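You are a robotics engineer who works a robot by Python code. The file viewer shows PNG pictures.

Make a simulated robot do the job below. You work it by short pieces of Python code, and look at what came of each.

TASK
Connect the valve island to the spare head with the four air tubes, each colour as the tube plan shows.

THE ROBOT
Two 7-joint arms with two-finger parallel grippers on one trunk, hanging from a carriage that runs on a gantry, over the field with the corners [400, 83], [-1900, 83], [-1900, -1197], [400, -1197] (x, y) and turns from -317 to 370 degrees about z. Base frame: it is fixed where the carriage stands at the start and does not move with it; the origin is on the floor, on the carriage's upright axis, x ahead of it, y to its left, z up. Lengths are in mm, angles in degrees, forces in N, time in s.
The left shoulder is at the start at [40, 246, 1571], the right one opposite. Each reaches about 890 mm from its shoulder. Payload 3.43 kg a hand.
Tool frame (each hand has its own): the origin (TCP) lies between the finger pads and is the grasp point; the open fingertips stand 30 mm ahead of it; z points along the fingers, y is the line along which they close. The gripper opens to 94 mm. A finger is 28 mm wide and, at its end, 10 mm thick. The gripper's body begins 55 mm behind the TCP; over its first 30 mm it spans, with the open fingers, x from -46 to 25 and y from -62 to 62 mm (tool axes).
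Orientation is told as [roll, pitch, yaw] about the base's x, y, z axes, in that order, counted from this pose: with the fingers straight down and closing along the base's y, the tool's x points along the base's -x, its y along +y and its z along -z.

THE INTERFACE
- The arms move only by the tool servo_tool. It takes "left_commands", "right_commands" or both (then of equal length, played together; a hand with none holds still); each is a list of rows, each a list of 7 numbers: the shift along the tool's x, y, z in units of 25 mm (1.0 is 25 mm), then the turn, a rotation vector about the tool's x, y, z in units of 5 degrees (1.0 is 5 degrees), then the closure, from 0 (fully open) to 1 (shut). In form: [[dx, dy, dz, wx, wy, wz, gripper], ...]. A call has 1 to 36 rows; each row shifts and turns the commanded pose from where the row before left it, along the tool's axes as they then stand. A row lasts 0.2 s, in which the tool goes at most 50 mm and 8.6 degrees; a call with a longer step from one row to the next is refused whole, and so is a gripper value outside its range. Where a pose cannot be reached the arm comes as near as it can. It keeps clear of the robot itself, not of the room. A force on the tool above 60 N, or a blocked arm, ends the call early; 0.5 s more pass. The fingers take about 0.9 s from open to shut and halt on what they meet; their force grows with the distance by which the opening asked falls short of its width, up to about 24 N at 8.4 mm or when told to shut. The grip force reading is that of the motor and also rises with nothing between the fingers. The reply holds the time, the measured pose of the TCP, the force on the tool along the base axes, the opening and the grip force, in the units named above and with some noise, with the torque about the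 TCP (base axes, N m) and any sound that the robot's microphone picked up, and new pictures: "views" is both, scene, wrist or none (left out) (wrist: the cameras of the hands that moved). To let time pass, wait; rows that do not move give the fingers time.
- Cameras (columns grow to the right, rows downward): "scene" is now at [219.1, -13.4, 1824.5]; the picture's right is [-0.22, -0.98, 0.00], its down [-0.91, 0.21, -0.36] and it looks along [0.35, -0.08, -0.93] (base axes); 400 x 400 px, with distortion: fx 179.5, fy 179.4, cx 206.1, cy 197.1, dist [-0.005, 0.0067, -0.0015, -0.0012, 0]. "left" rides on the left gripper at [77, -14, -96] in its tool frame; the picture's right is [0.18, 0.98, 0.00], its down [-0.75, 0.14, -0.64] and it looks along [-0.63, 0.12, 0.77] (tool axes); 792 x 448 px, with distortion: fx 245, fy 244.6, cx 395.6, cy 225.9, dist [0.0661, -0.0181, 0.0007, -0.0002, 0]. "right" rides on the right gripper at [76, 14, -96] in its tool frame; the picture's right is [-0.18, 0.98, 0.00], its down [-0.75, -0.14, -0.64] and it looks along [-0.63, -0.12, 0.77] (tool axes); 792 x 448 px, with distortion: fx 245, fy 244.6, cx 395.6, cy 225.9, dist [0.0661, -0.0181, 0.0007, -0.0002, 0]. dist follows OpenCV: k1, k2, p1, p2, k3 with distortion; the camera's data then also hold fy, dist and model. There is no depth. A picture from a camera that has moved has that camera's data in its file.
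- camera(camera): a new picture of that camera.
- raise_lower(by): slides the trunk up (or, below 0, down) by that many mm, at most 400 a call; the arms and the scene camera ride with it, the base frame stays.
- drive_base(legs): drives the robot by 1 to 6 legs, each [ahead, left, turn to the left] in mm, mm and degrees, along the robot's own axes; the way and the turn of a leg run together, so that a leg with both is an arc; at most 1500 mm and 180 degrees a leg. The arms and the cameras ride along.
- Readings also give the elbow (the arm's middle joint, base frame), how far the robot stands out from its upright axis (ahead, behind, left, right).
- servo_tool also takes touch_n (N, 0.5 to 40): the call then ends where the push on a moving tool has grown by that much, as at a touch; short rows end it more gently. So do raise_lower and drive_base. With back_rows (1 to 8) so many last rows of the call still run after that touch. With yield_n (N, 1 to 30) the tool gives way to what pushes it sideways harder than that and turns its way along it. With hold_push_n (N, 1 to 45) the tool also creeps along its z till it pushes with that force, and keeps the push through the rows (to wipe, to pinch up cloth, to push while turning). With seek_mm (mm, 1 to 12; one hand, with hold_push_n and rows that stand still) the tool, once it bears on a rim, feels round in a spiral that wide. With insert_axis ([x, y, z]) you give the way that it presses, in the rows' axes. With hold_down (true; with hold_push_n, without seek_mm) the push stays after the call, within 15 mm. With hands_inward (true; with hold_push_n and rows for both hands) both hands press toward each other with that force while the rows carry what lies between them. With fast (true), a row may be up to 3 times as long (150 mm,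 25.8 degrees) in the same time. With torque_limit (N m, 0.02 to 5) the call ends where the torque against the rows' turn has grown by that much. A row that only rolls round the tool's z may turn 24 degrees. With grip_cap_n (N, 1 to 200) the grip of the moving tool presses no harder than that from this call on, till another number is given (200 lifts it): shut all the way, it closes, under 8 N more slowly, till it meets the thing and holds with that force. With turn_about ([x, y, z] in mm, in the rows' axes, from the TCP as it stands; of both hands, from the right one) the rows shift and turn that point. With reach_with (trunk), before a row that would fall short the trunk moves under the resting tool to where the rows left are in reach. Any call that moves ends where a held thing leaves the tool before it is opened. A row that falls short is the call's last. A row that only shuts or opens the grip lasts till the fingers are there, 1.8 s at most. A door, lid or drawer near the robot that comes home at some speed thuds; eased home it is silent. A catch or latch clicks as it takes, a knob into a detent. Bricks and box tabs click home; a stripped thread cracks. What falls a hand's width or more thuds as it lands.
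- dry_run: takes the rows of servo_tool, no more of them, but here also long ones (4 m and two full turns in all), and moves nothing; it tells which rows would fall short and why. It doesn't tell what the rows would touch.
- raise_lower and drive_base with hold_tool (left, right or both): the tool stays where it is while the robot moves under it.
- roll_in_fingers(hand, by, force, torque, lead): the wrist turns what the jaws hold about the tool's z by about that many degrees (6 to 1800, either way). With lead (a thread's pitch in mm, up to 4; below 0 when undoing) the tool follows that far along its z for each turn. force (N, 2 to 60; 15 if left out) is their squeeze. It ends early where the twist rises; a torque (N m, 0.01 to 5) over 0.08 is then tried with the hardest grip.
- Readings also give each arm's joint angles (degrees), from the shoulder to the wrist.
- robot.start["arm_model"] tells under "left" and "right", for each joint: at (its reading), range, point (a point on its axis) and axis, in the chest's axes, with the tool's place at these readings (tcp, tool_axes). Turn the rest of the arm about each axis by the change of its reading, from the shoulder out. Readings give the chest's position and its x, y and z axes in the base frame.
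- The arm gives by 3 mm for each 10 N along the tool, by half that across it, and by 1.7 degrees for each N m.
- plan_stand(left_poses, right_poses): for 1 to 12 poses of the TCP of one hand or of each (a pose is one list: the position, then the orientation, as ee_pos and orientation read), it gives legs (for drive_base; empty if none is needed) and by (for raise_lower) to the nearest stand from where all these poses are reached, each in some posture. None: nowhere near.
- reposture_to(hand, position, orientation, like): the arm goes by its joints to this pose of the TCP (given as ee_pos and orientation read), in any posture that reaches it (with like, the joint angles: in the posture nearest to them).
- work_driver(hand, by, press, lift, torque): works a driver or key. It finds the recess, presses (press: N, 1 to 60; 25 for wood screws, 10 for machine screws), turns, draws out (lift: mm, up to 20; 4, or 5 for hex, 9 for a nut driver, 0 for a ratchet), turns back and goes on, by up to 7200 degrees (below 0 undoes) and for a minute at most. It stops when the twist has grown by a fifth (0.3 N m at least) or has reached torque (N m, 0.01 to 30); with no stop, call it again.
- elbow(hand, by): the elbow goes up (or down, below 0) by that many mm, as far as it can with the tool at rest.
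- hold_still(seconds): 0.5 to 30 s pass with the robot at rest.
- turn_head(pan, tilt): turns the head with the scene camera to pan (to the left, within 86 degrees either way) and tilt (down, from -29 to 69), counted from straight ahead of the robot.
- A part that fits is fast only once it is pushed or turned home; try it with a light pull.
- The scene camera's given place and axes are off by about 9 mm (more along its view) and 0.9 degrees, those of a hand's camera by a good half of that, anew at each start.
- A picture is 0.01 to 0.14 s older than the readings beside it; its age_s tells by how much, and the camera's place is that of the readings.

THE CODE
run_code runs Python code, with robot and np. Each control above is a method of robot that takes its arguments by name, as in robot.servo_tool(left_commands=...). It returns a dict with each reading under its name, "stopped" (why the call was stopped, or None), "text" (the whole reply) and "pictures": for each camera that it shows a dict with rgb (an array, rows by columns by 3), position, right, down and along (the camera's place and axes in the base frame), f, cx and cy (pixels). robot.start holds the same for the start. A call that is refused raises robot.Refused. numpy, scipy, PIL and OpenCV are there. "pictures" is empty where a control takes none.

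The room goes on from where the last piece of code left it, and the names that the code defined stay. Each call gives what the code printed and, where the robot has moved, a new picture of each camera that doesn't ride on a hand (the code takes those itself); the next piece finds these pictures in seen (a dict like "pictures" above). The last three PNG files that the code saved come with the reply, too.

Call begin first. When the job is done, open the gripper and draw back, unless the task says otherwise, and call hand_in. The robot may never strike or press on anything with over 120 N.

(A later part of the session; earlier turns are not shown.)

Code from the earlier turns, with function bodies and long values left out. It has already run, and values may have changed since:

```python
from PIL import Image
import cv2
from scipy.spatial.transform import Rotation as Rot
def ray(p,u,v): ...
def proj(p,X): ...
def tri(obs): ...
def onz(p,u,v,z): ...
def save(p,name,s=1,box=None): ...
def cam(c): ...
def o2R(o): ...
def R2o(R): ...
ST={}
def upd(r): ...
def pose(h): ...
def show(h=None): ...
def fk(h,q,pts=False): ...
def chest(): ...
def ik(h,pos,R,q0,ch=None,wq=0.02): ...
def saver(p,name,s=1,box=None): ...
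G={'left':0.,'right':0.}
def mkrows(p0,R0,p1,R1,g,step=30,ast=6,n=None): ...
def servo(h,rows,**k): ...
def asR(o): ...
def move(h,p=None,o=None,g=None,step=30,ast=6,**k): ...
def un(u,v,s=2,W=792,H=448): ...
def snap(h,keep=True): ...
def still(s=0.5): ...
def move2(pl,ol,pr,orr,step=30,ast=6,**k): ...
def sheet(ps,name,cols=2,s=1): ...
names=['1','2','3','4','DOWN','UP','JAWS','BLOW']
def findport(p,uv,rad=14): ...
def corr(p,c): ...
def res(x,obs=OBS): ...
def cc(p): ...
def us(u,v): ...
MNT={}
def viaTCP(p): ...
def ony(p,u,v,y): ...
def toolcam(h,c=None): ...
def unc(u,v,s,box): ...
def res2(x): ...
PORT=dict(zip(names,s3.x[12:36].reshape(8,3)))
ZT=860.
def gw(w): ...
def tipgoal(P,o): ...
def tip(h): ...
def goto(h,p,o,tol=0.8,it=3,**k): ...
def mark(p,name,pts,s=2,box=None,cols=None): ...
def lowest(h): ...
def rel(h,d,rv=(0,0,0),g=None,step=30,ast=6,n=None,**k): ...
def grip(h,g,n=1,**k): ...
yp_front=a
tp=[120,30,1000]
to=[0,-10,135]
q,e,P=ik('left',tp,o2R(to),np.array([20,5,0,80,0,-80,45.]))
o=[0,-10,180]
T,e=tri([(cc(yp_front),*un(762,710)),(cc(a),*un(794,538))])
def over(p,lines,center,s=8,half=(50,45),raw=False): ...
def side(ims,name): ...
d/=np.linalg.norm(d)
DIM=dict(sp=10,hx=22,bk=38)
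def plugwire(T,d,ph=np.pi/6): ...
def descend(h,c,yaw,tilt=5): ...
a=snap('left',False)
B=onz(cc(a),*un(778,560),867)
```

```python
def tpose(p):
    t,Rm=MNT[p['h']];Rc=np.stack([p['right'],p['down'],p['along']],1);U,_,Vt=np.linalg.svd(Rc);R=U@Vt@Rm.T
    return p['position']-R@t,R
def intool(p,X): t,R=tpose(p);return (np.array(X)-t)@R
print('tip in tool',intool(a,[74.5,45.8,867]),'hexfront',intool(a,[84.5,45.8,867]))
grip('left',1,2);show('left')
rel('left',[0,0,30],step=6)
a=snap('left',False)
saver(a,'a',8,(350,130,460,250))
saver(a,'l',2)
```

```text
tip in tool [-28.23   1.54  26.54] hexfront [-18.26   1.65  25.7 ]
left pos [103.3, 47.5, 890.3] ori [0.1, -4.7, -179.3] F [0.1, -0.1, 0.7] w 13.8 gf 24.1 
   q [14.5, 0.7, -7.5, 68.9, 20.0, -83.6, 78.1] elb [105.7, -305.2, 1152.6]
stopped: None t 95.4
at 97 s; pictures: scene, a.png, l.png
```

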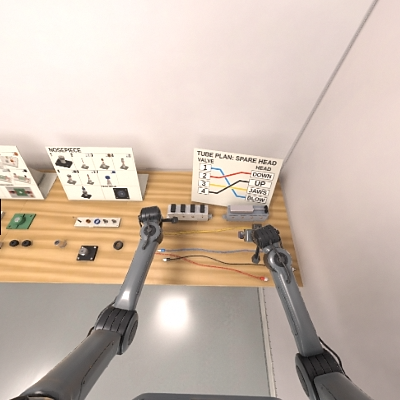

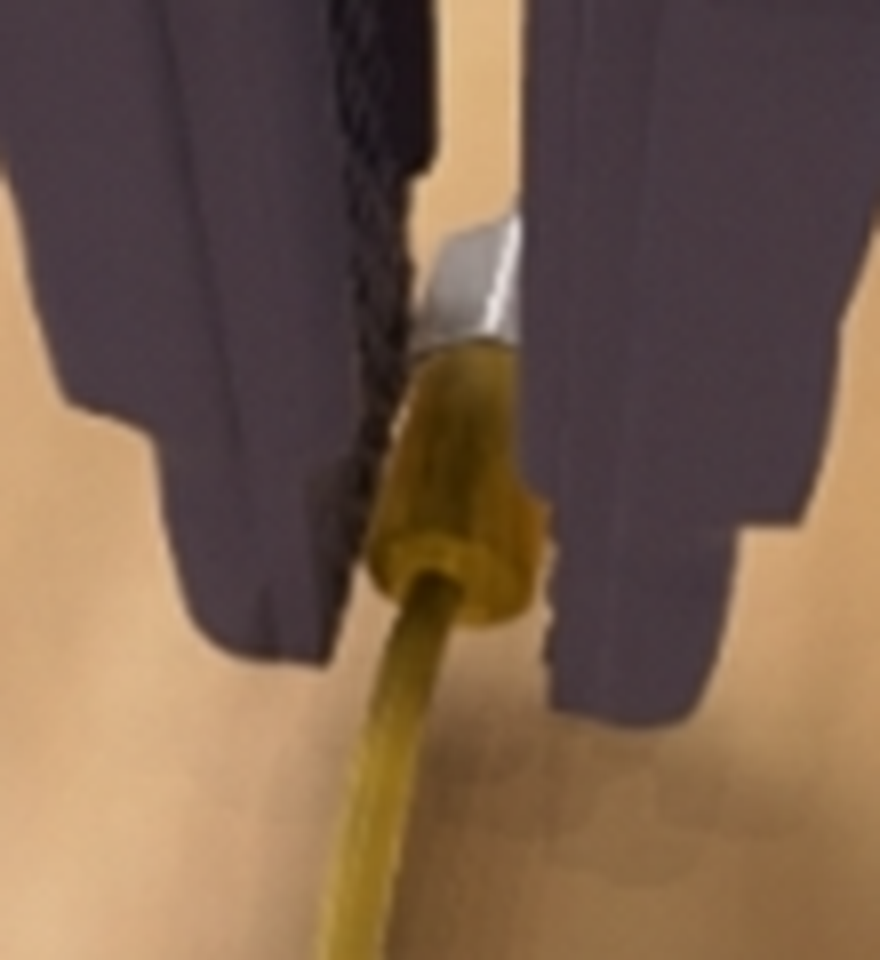

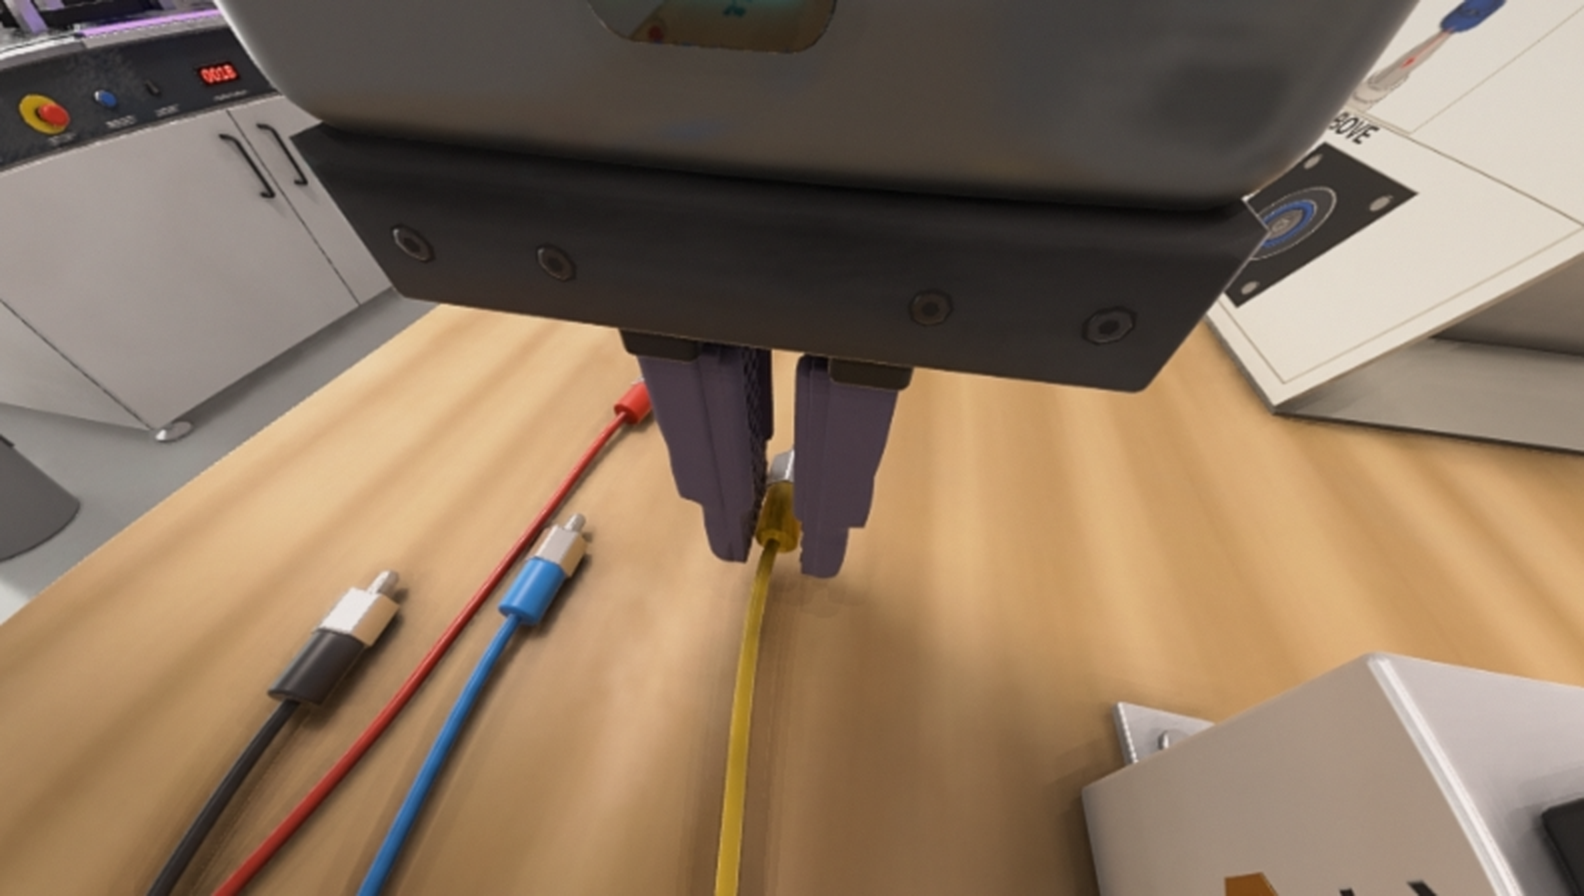

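```python
TIPT={'left':np.array([-28.2,0,26.5])}
def ptip(h): p,R=pose(h);return p+R@TIPT[h]
def pgoal(h,X,o): return np.array(X,float)-asR(o)@TIPT[h]
o=[0,-5,90]
move('left',pgoal('left',[170,70,909],o),o,step=10,ast=4);show('left')
sc=cam('scene');save(sc,'a',6,(130,180,310,300))
move('left',pgoal('left',[263.5,100,909.5],o),o,step=10,ast=4);show('left')
a=snap('left',False);b=snap('right',False);saver(a,'l',2);saver(b,'r',2)
```

```text
left pos [169.2, 39.9, 931.4] ori [0.3, -5.2, 90.0] F [-1.1, 0.6, 1.0] w 13.8 gf 23.6 
   q [9.9, 1.2, -6.9, 81.6, -19.5, -85.8, 26.6] elb [103.1, -330.3, 1142.0]
stopped: None t 102.3
left pos [264.3, 67.6, 934.0] ori [0.0, -4.8, 89.9] F [-0.2, 0.2, 0.5] w 13.8 gf 23.6 
   q [18.7, -3.2, -18.3, 70.1, -13.4, -84.2, 31.8] elb [130.3, -281.5, 1162.0]
stopped: None t 105.2
at 105 s; pictures: scene, a.png, l.png, r.png
```

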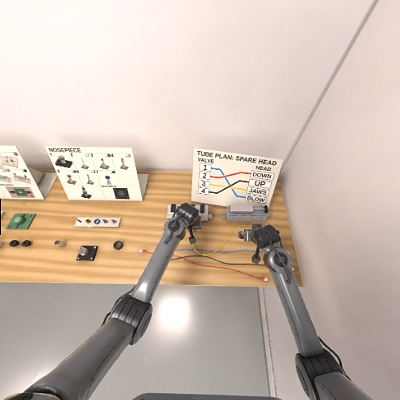

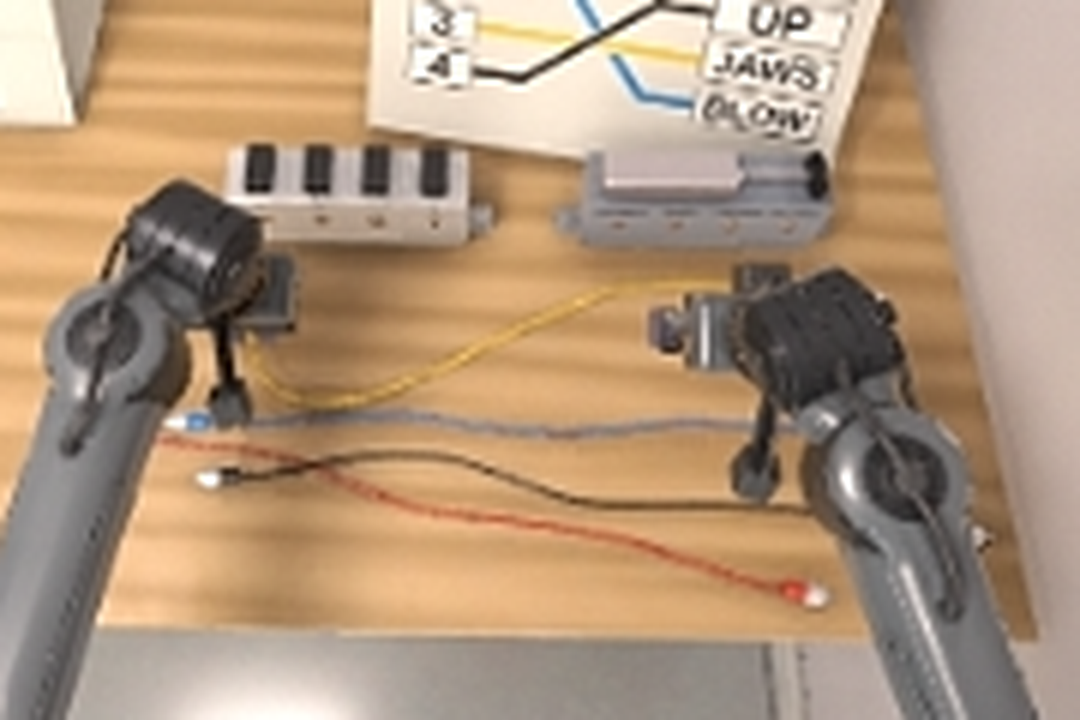

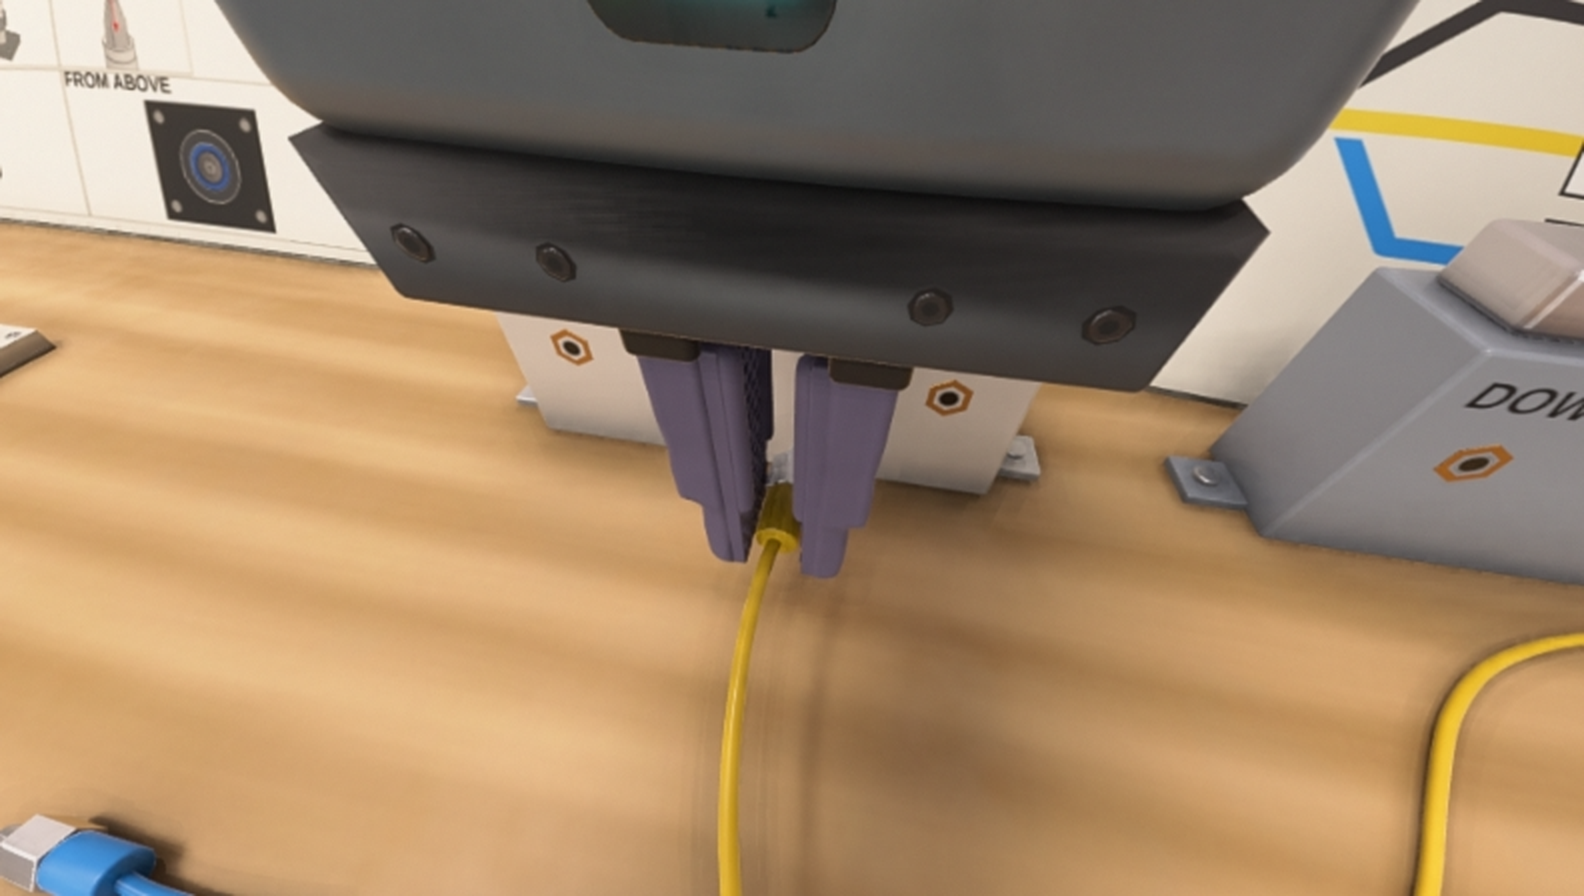

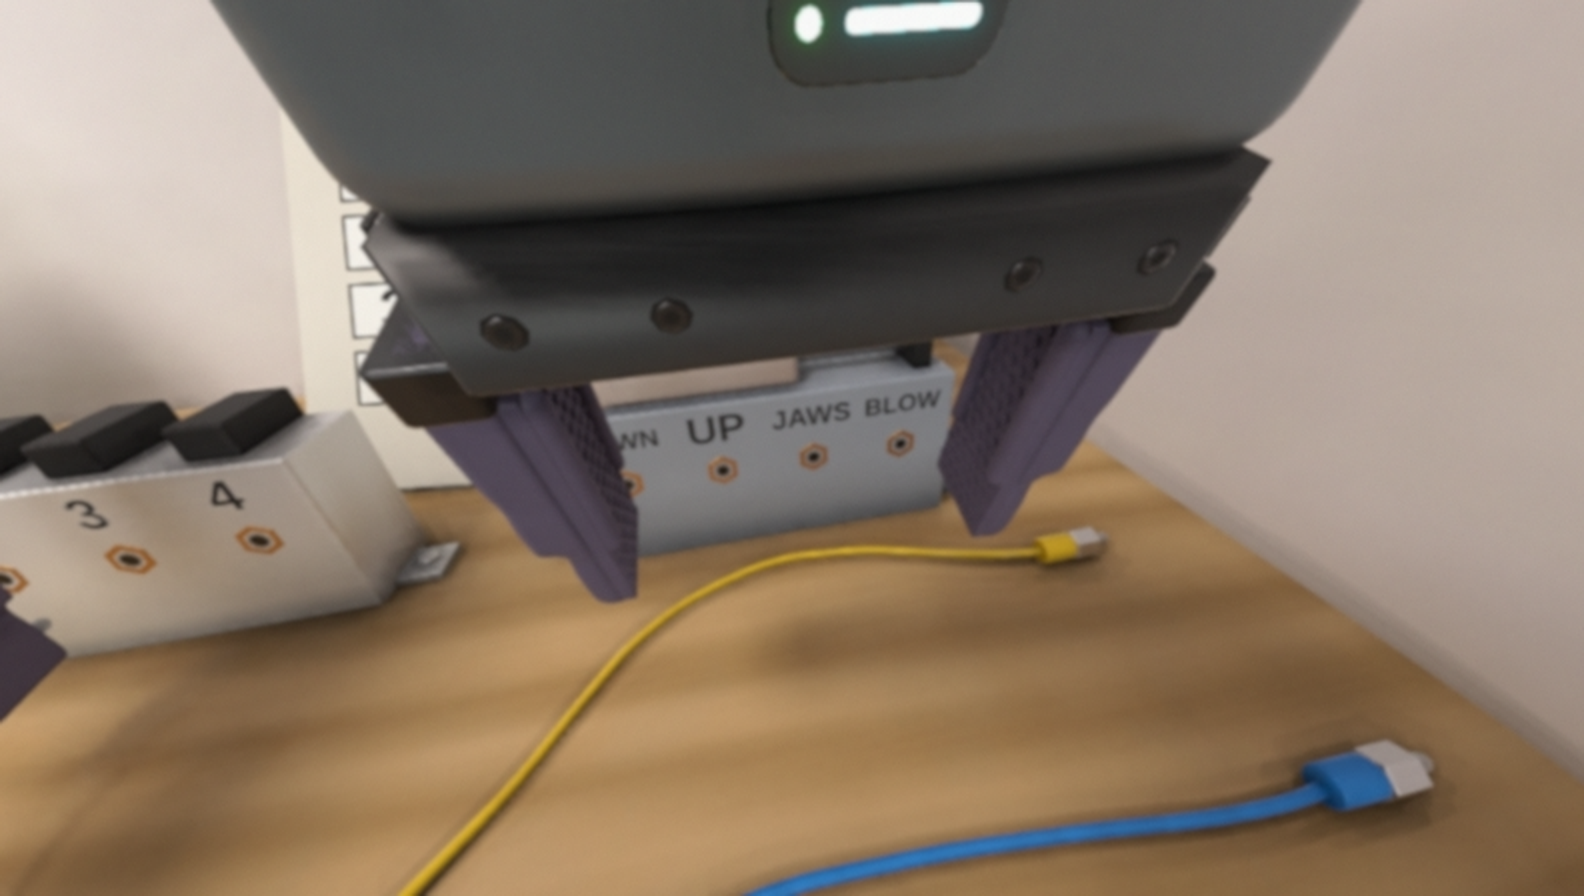

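```python
def camgoal(h,C,o): return np.array(C,float)-asR(o)@MNT[h][0]
ov=[0,-33,152]
pv=camgoal('right',[465,5,985],ov);print(pv)
print(robot.dry_run(right_commands=mkrows(*pose('right'),pv,asR(ov),0))['text'])
print(ik('right',pv,asR(ov),np.array(ST['right_joint angles'])))
move('right',pv+[40,0,30],ov,step=20,ast=5);show('right');print(ST['stands out'])
move('right',pv,ov,step=10,touch_n=5);show('right');print(ST['stands out'])
rel('left',[0,24,0],step=4,touch_n=3);print(ptip('left'))
still();a=snap('left',False);b=snap('right',False);saver(b,'r',2);saver(a,'l',2)
def held(h):
    p,R=pose(h);return plugwire(ptip(h),R@AX[h])
AX={'left':asR([0,-5,90]).T@[0,1,0]}
side([over(b,[],PORT['3'],12,(35,30))[0],over(b,held('left'),PORT['3'],12,(35,30))[0]],'a')
```

```text
[368.77  72.74 946.05]
every row is in reach
(array([ 17.09,  -2.35, -10.55,  69.22, -48.32, -54.04,  -3.84]), np.float64(0.010155528546894572), array([[ 523.86, -420.78, 1472.6 ],
       [ 596.86, -421.06, 1472.6 ],
       [ 592.81, -391.16, 1375.54],
       [ 577.62, -292.18, 1158.33],
       [ 527.05,  -16.26, 1109.41],
       [ 460.22,   24.1 , 1105.33],
       [ 433.7 ,   38.15, 1059.23]]))
right pos [408.2, 73.0, 977.2] ori [0.0, -33.1, 151.8] F [0.3, -0.7, 0.3] w 94.1 gf 0.1 
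   q [14.5, -9.5, 6.5, 76.3, -56.1, -66.3, -11.2] elb [544.0, -311.3, 1156.7]
stopped: None t 108.3
[596.0, 94.0, 307.0, 312.0]
right pos [368.4, 72.5, 946.6] ori [0.1, -33.0, 152.3] F [-0.5, -0.3, 0.9] w 94.1 gf 0.2 
   q [14.7, -8.0, -2.7, 70.2, -44.6, -59.6, -15.2] elb [550.3, -304.8, 1154.0]
stopped: None t 110.7
[596.0, 94.0, 307.0, 311.0]
[263.15 124.62 909.85]
at 113 s; pictures: scene, r.png, l.png, a.png
```

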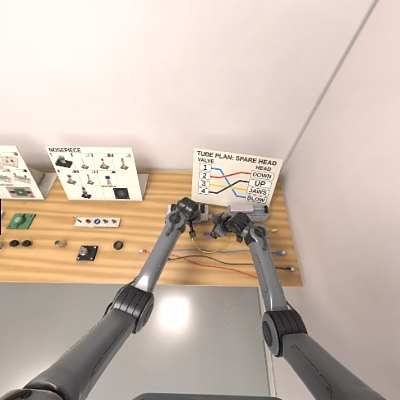

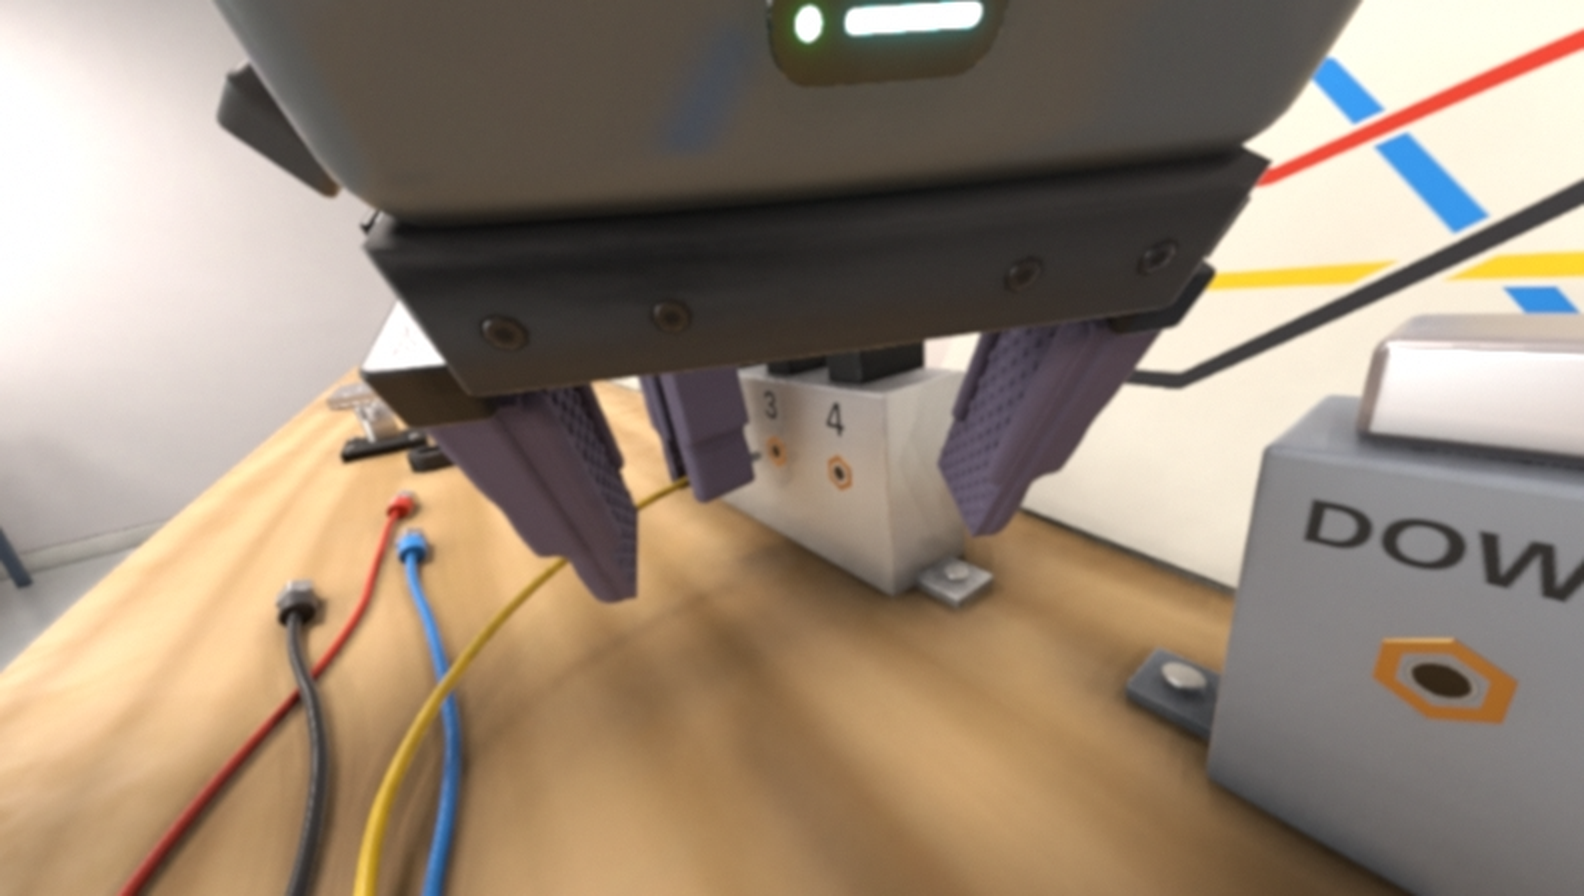

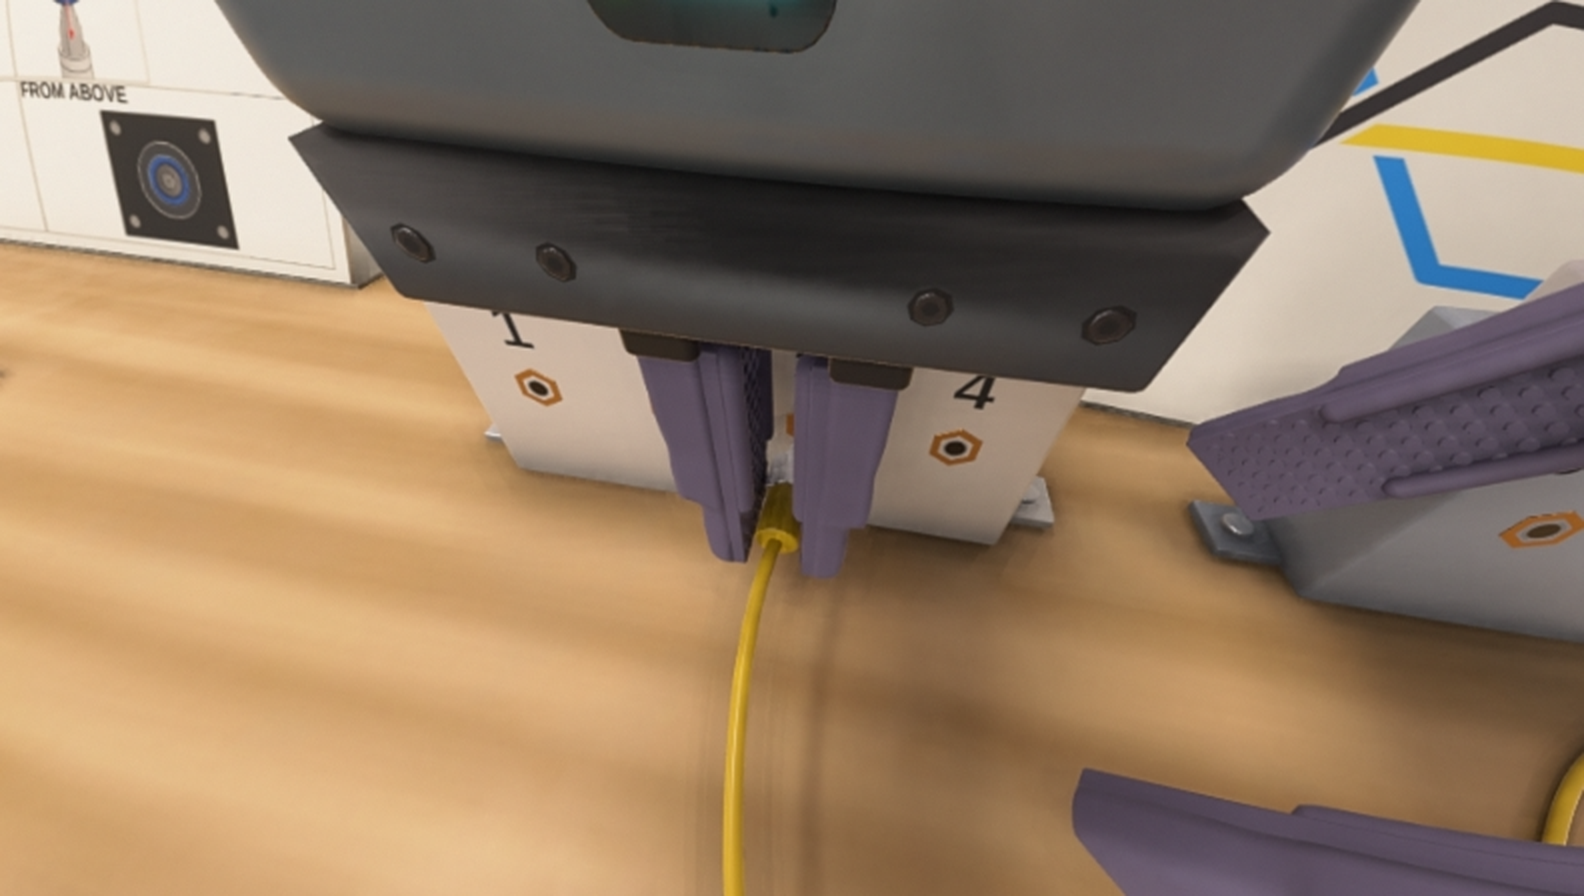

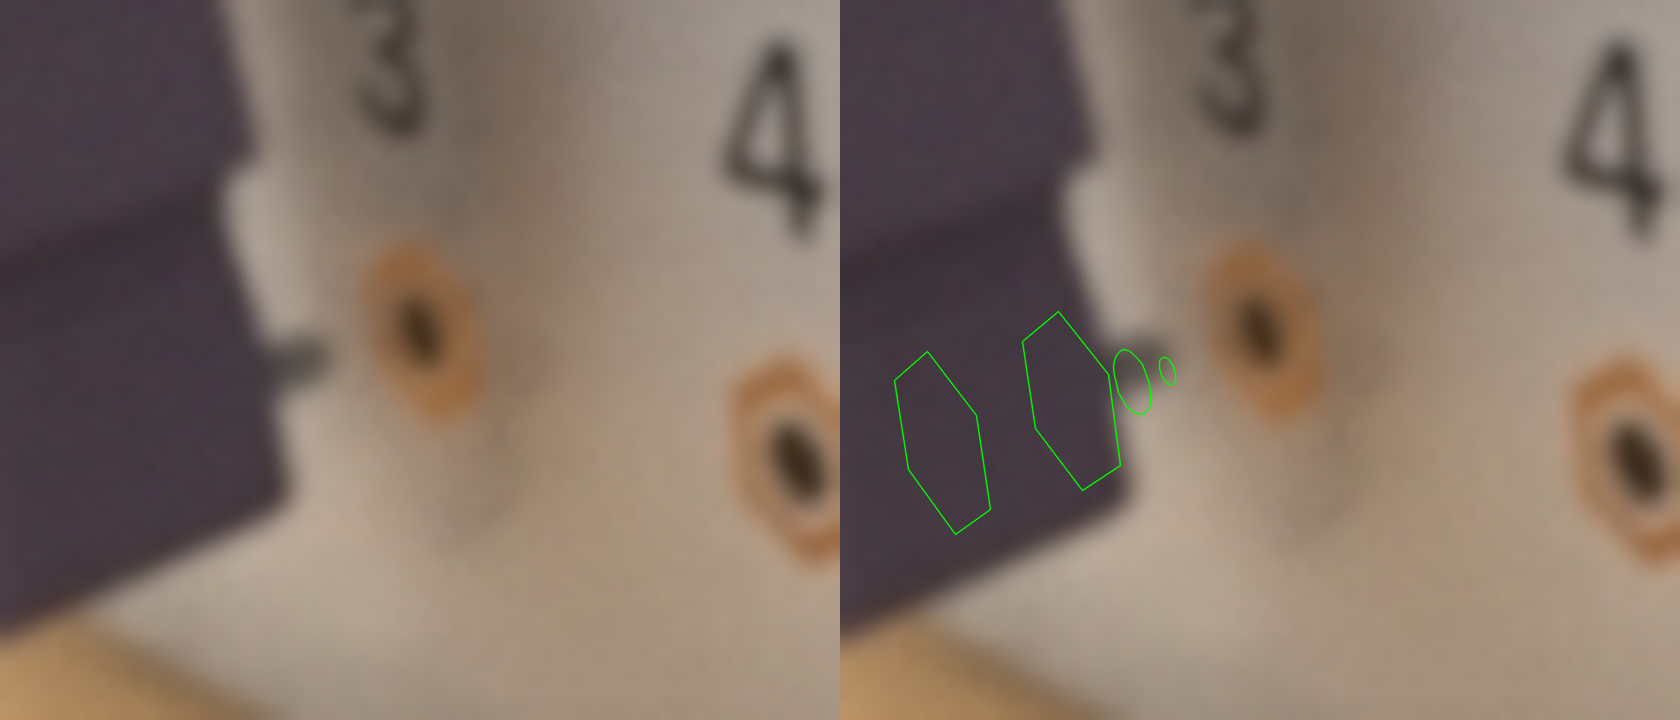

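```python
def onx(p,u,v,x):
    o,d=ray(p,u,v);return o+d*(x-o[0])/d[0]
# regularised port positions
for n in names: print(n,PORT[n],end='; ')
YP=133.
def ownoff(p,n,verbose=True):
    q=cc(p);grp=names[:4] if n in names[:4] else names[4:];est=[]
    for m in grp:
        if (PORT[m]-q['position'])@q['along']<30: continue
        uv=proj(q,PORT[m])[0];f=findport(p,uv,7)
        if f is None or np.linalg.norm(f-uv)>8: continue
        X=ony(q,*f,YP);est.append((m,X,X+[48.3*(grp.index(n)-grp.index(m)),0,0]))
    t,R=tpose(p);T=t+R@TIPT[p['h']]
    if verbose:
        for m,X,E in est: print('  port',m,X,'-> target-tip',E-T)
    return np.mean([e[2] for e in est],0)-T if est else None
print(ownoff(a,'3'))
im,box=over(b,[],PORT['3'],12,(35,30))
print(onx(cc(b),*unc(420,330,12,box),263.5)-onx(cc(b),*unc(332,353,12,box),263.5))
```

```text
1 [166.73 133.2  909.03]; 2 [215.5  132.41 909.44]; 3 [263.47 131.79 909.73]; 4 [311.47 132.07 909.4 ]; DOWN [467.11 133.62 908.99]; UP [515.62 134.   908.79]; JAWS [564.16 134.67 908.59]; BLOW [613.34 135.15 908.76];   port 1 [165.97 133.   909.8 ] -> target-tip [ 0.01  8.97 -0.41]
  port 4 [311.53 133.   909.74] -> target-tip [ 0.67  8.97 -0.48]
[ 0.34  8.97 -0.44]
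[ 0.    8.93 -0.47]
at 113 s; pictures: none, as the robot has not moved
```

```python
rel('left',[0.3,6,-0.45],step=2)
print(ptip('left'),ST['left_wrist_force'])
r=rel('left',[0,16,0],step=0.8,touch_n=5)
print(ptip('left'),ST['left_wrist_force'],ST['left_wrist_torque']);print(r['text'][-400:]);print([k for k in r])
a=snap('left',False);b=snap('right',False);ownoff(a,'3')
side([over(b,[],PORT['3'],12,(35,30))[0],over(a,[],ptip('left')-[0,15,0],8,(45,45))[0]],'a')
```

```text
[264.05 129.08 908.3 ] [-0.7, -0.7, 0.7]
STOPPED stopped in row 11 (left hand): the force on the tool changed by as much as was asked; the commanded pose now lies on the row's line, as far along as the tool got
[264.11 134.78 909.1 ] [1.1, -3.1, 0.5] [-0.02, -0.04, -0.04]
]
robot x, y, heading: [349.7, -460.6, 89.8]
stands out: [607.0, 94.0, 308.0, 311.0]
chest position: [350.7, -460.2, 1472.6]
chest axes: [[0.0039, 1.0, -0.0003], [-1.0, 0.0039, -0.0002], [-0.0002, 0.0003, 1.0]]
head pan, tilt: [0.0, 60.0]
stopped in row 11 (left hand): the force on the tool changed by as much as was asked; the commanded pose now lies on the row's line, as far along as the tool got
['stopped', 'text', 'time_s', 'left_ee_pos', 'left_orientation', 'left_wrist_force', 'left_wrist_torque', 'left_gripper_width', 'left_finger_force', 'left_joint angles', 'left_elbow', 'right_ee_pos', 'right_orientation', 'right_wrist_force', 'right_wrist_torque', 'right_gripper_width', 'right_finger_force', 'right_joint angles', 'right_elbow', "left joints allow a turn about the tool's z of", 'trunk travel left (down, up)', 'robot x, y, heading', 'stands out', 'chest position', 'chest axes', 'head pan, tilt', 'stopped in row 11 (left hand)', 'pictures']
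  port 1 [165.69 133.   908.95] -> target-tip [-1.43 -2.35 -0.25]
  port 4 [311.78 133.   909.21] -> target-tip [-0.24 -2.35  0.01]
at 119 s; pictures: scene, a.png
```

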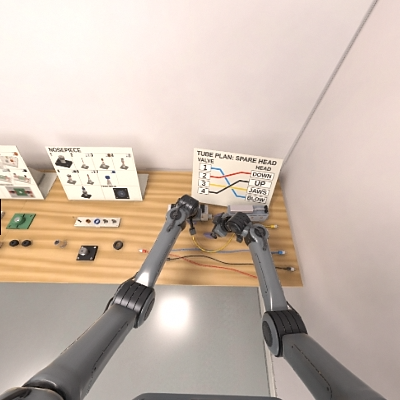

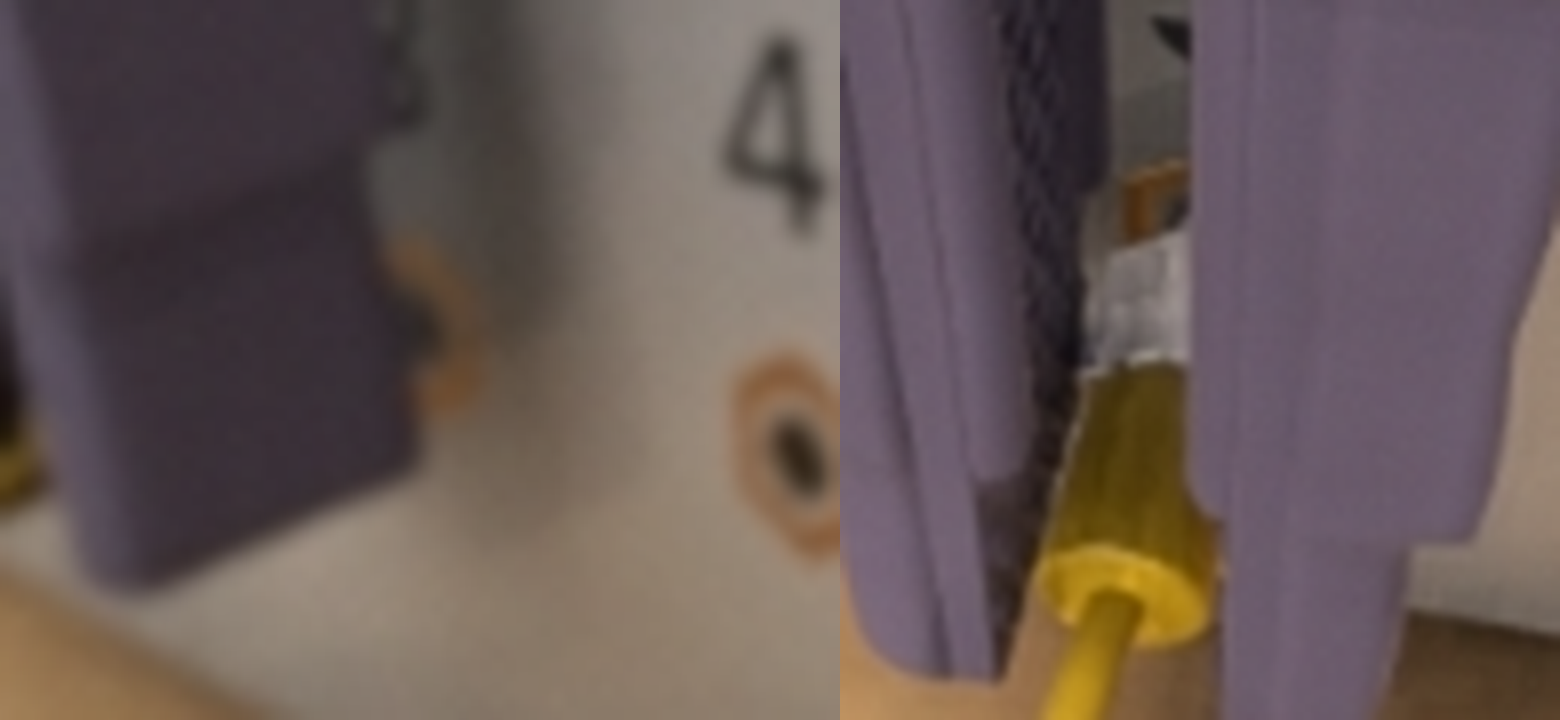

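```python
KNOWN=set(robot.start.keys())
def extra(r): return {k:v for k,v in r.items() if k not in KNOWN and not k.startswith('stopped in') and 'allow a turn' not in k}
def pushlog(h,n=10,d=0.8,fmax=16):
    for i in range(n):
        p,R=pose(h)
        rows=mkrows(p,R,p+[0,d,0],R,G[h],n=1)+[[0,0,0,0,0,0,G[h]]]*2
        r=servo(h,rows)
        print(i,ptip(h),ST[h+'_wrist_force'],ST[h+'_wrist_torque'],ST[h+'_gripper_width'],extra(r))
        if r['stopped'] or -ST[h+'_wrist_force'][1]>fmax: break
pushlog('left',12)
a=snap('left',False);b=snap('right',False);ownoff(a,'3')
side([over(b,[],PORT['3'],12,(35,30))[0],over(a,[],ptip('left')-[0,15,0],8,(45,45))[0]],'a')
```

```text
0 [264.11 134.78 909.1 ] [1.5, -2.3, 0.9] [-0.01, -0.03, -0.04] 13.8 {'left_mean force': [1.63, -2.6, 0.53], 'right_mean force': [0.06, -0.03, -0.12]}
1 [264.16 134.88 909.1 ] [1.6, -4.5, 2.2] [-0.05, -0.05, -0.07] 13.8 {'left_mean force': [1.9, -4.71, 2.18], 'right_mean force': [-0.14, -0.04, 0.16]}
2 [265.16 136.38 908.6 ] [1.5, -4.9, 3.3] [-0.07, -0.03, -0.01] 13.8 {'left_mean force': [1.58, -4.98, 2.36], 'right_mean force': [0.08, -0.36, 0.0]}
3 [264.06 135.68 907.5 ] [-0.1, -6.0, 4.2] [-0.05, -0.02, -0.01] 13.8 {'left_mean force': [0.42, -6.48, 3.7], 'right_mean force': [0.09, -0.18, 0.3]}
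4 [264.06 135.73 907.45] [0.8, -7.9, 4.1] [-0.06, 0.02, -0.02] 13.8 {'left_mean force': [-0.22, -6.42, 3.86], 'right_mean force': [-0.5, -0.13, 0.33]}
5 [264.01 136.05 907.04] [0.0, -7.4, 3.7] [-0.08, 0.02, -0.03] 13.8 {'left_mean force': [-0.11, -8.38, 3.91], 'right_mean force': [0.15, -0.34, 0.35]}
6 [263.11 137.35 906.54] [0.2, -7.9, 4.0] [-0.04, 0.02, -0.01] 13.8 {'left_mean force': [0.52, -8.8, 3.91], 'right_mean force': [-0.24, -0.1, 0.03]}
7 [263.16 137.46 906.44] [-0.2, -10.2, 3.9] [-0.12, 0.01, -0.05] 13.8 {'left_mean force': [0.43, -9.55, 3.76], 'right_mean force': [-0.13, -0.31, -0.09]}
8 [264.71 138.92 906.78] [0.1, -11.6, 4.2] [-0.12, -0.02, -0.01] 13.8 {'left_mean force': [-0.32, -11.77, 3.72], 'right_mean force': [-0.2, -0.29, -0.15]}
9 [264.71 139.12 906.68] [0.1, -12.0, 4.5] [-0.18, -0.01, -0.01] 13.8 {'left_mean force': [0.68, -12.19, 4.33], 'right_mean force': [0.06, -0.15, 0.14]}
10 [263.71 138.18 906.63] [-0.1, -13.5, 4.0] [-0.24, -0.01, -0.02] 13.8 {'left_mean force': [0.02, -13.37, 3.51], 'right_mean force': [0.23, -0.52, 0.15]}
11 [263.61 138.39 906.43] [1.2, -14.8, 4.0] [-0.26, -0.01, -0.06] 13.8 {'left_mean force': [1.69, -15.38, 3.18], 'right_mean force': [-0.06, 0.11, -0.15]}
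  port 1 [166.49 133.   909.93] -> target-tip [-0.4  -6.15  3.42]
  port 4 [311.27 133.   909.89] -> target-tip [-0.52 -6.15  3.38]
at 130 s; pictures: scene, a.png
```

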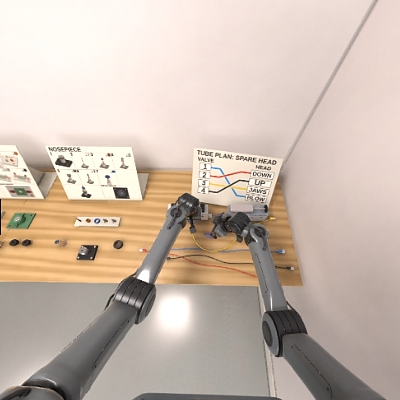

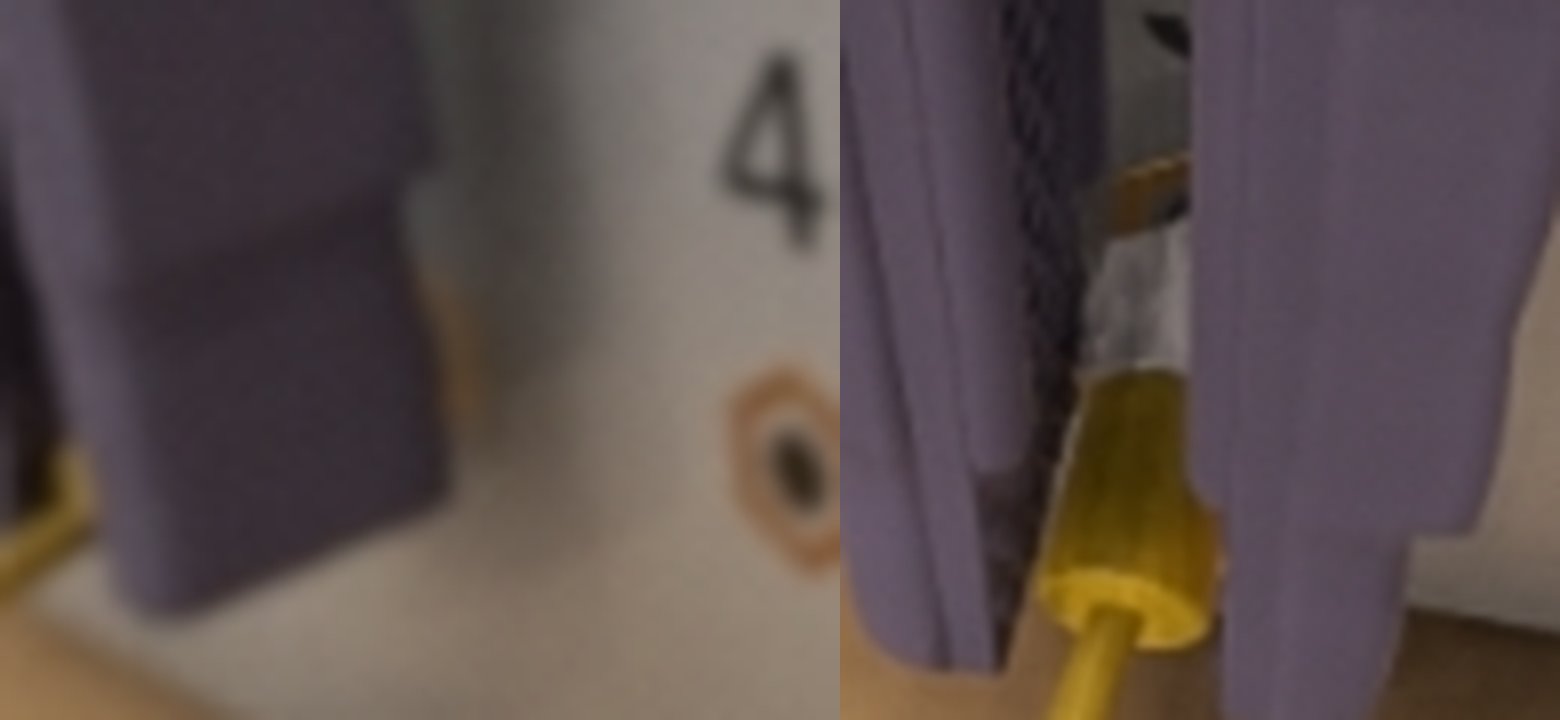

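```python
def nudge(h,d,rv=(0,0,0),pr=True):
    p,R=pose(h)
    R1=Rot.from_rotvec(np.radians(rv)).as_matrix()@R
    n=int(max(1,np.ceil(np.linalg.norm(d)/2)))
    rows=mkrows(p,R,p+np.array(d,float),R1,G[h],n=n)+[[0,0,0,0,0,0,G[h]]]*3
    r=servo(h,rows);F=np.array(r.get(h+'_mean force',ST[h+'_wrist_force']))
    ex={k:v for k,v in extra(r).items() if 'mean force' not in k}
    if pr: print(np.array(d),'tip',ptip(h),'F',F,'T',ST[h+'_wrist_torque'],'ori',ST[h+'_orientation'],ST[h+'_gripper_width'],ex or '')
    return F
for i in range(5):
    F=nudge('left',[0,0,1.0])
    if F[2]<-1: break
def look(h,n,name='a'):
    o_='right' if h=='left' else 'left'
    a=snap(h,False);b=snap(o_,False);ownoff(a,n)
    side([over(b,[],PORT[n]-[0,12,0],12,(35,30))[0],over(a,[],tpose(a)[0]+tpose(a)[1]@[-12,0,25],8,(45,45))[0]],name);return a,b
a,b=look('left','3')
```

```text
[0. 0. 1.] tip [263.61 138.49 906.43] F [  1.73 -14.03   1.31] T [-0.3, -0.03, -0.07] ori [0.0, -3.8, 89.6] 13.8 
[0. 0. 1.] tip [263.61 138.45 906.48] F [  1.03 -13.09  -1.07] T [-0.32, -0.01, 0.01] ori [0.1, -3.7, 89.7] 13.8 
  port 1 [166.17 133.   909.9 ] -> target-tip [-0.62 -6.18  3.01]
  port 4 [311.18 133.   910.36] -> target-tip [-0.51 -6.18  3.47]
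at 132 s; pictures: scene, a.png
```

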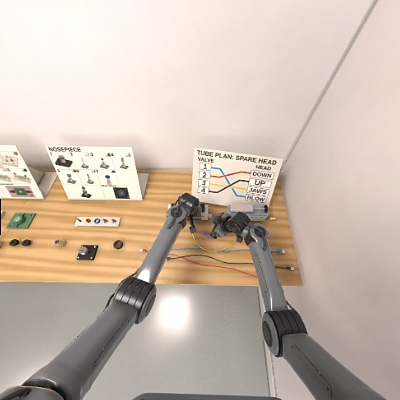

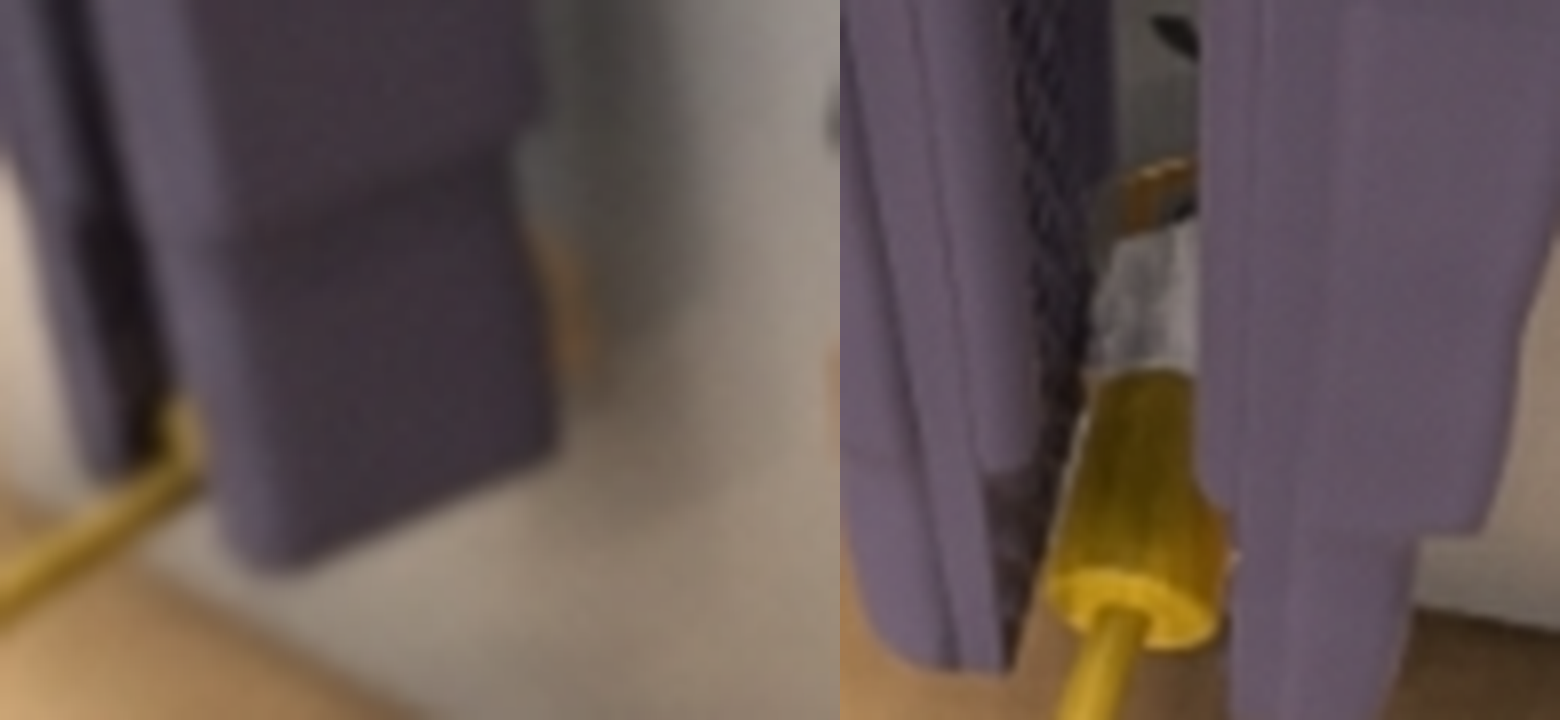

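```python
for i in range(7):
    F=nudge('left',[0,0,1.0])
    off=ownoff(snap('left',False),'3',False);print('   off',off)
    if F[2]<-7 or off[2]<0.5: break
a,b=look('left','3')
```

```text
[0. 0. 1.] tip [263.56 138.51 906.52] F [  1.71 -11.64  -3.66] T [-0.33, 0.01, -0.05] ori [0.2, -3.6, 89.7] 13.8 
   off [-0.55 -6.21  3.24]
[0. 0. 1.] tip [263.66 138.55 906.58] F [ 1.25 -9.11 -3.94] T [-0.35, -0.05, -0.02] ori [0.0, -3.7, 89.7] 13.8 
   off [-0.57 -6.18  3.14]
[0. 0. 1.] tip [264.11 138.01 906.72] F [ 2.34 -8.19 -6.25] T [-0.32, -0.05, -0.08] ori [0.0, -3.6, 89.6] 13.8 
   off [-0.93 -4.84  0.82]
[0. 0. 1.] tip [263.56 138.87 908.27] F [ 1.94 -9.89 -5.81] T [-0.35, -0.03, -0.02] ori [0.1, -3.5, 89.8] 13.8 
   off [-0.36 -6.55  1.28]
[0. 0. 1.] tip [263.56 138.87 908.27] F [  1.2  -10.03  -5.73] T [-0.39, -0.05, -0.04] ori [0.1, -3.5, 89.8] 13.8 
   off [-0.36 -6.56  1.26]
[0. 0. 1.] tip [264.26 139.11 910.62] F [ 1.47 -8.09 -6.87] T [-0.34, -0.07, -0.06] ori [0.0, -3.6, 89.7] 13.8 
   off [-0.42 -6.69 -0.62]
  port 1 [166.62 133.   910.31] -> target-tip [-0.48 -6.69 -0.52]
  port 4 [311.62 133.   910.09] -> target-tip [-0.37 -6.69 -0.73]
at 137 s; pictures: scene, a.png
```

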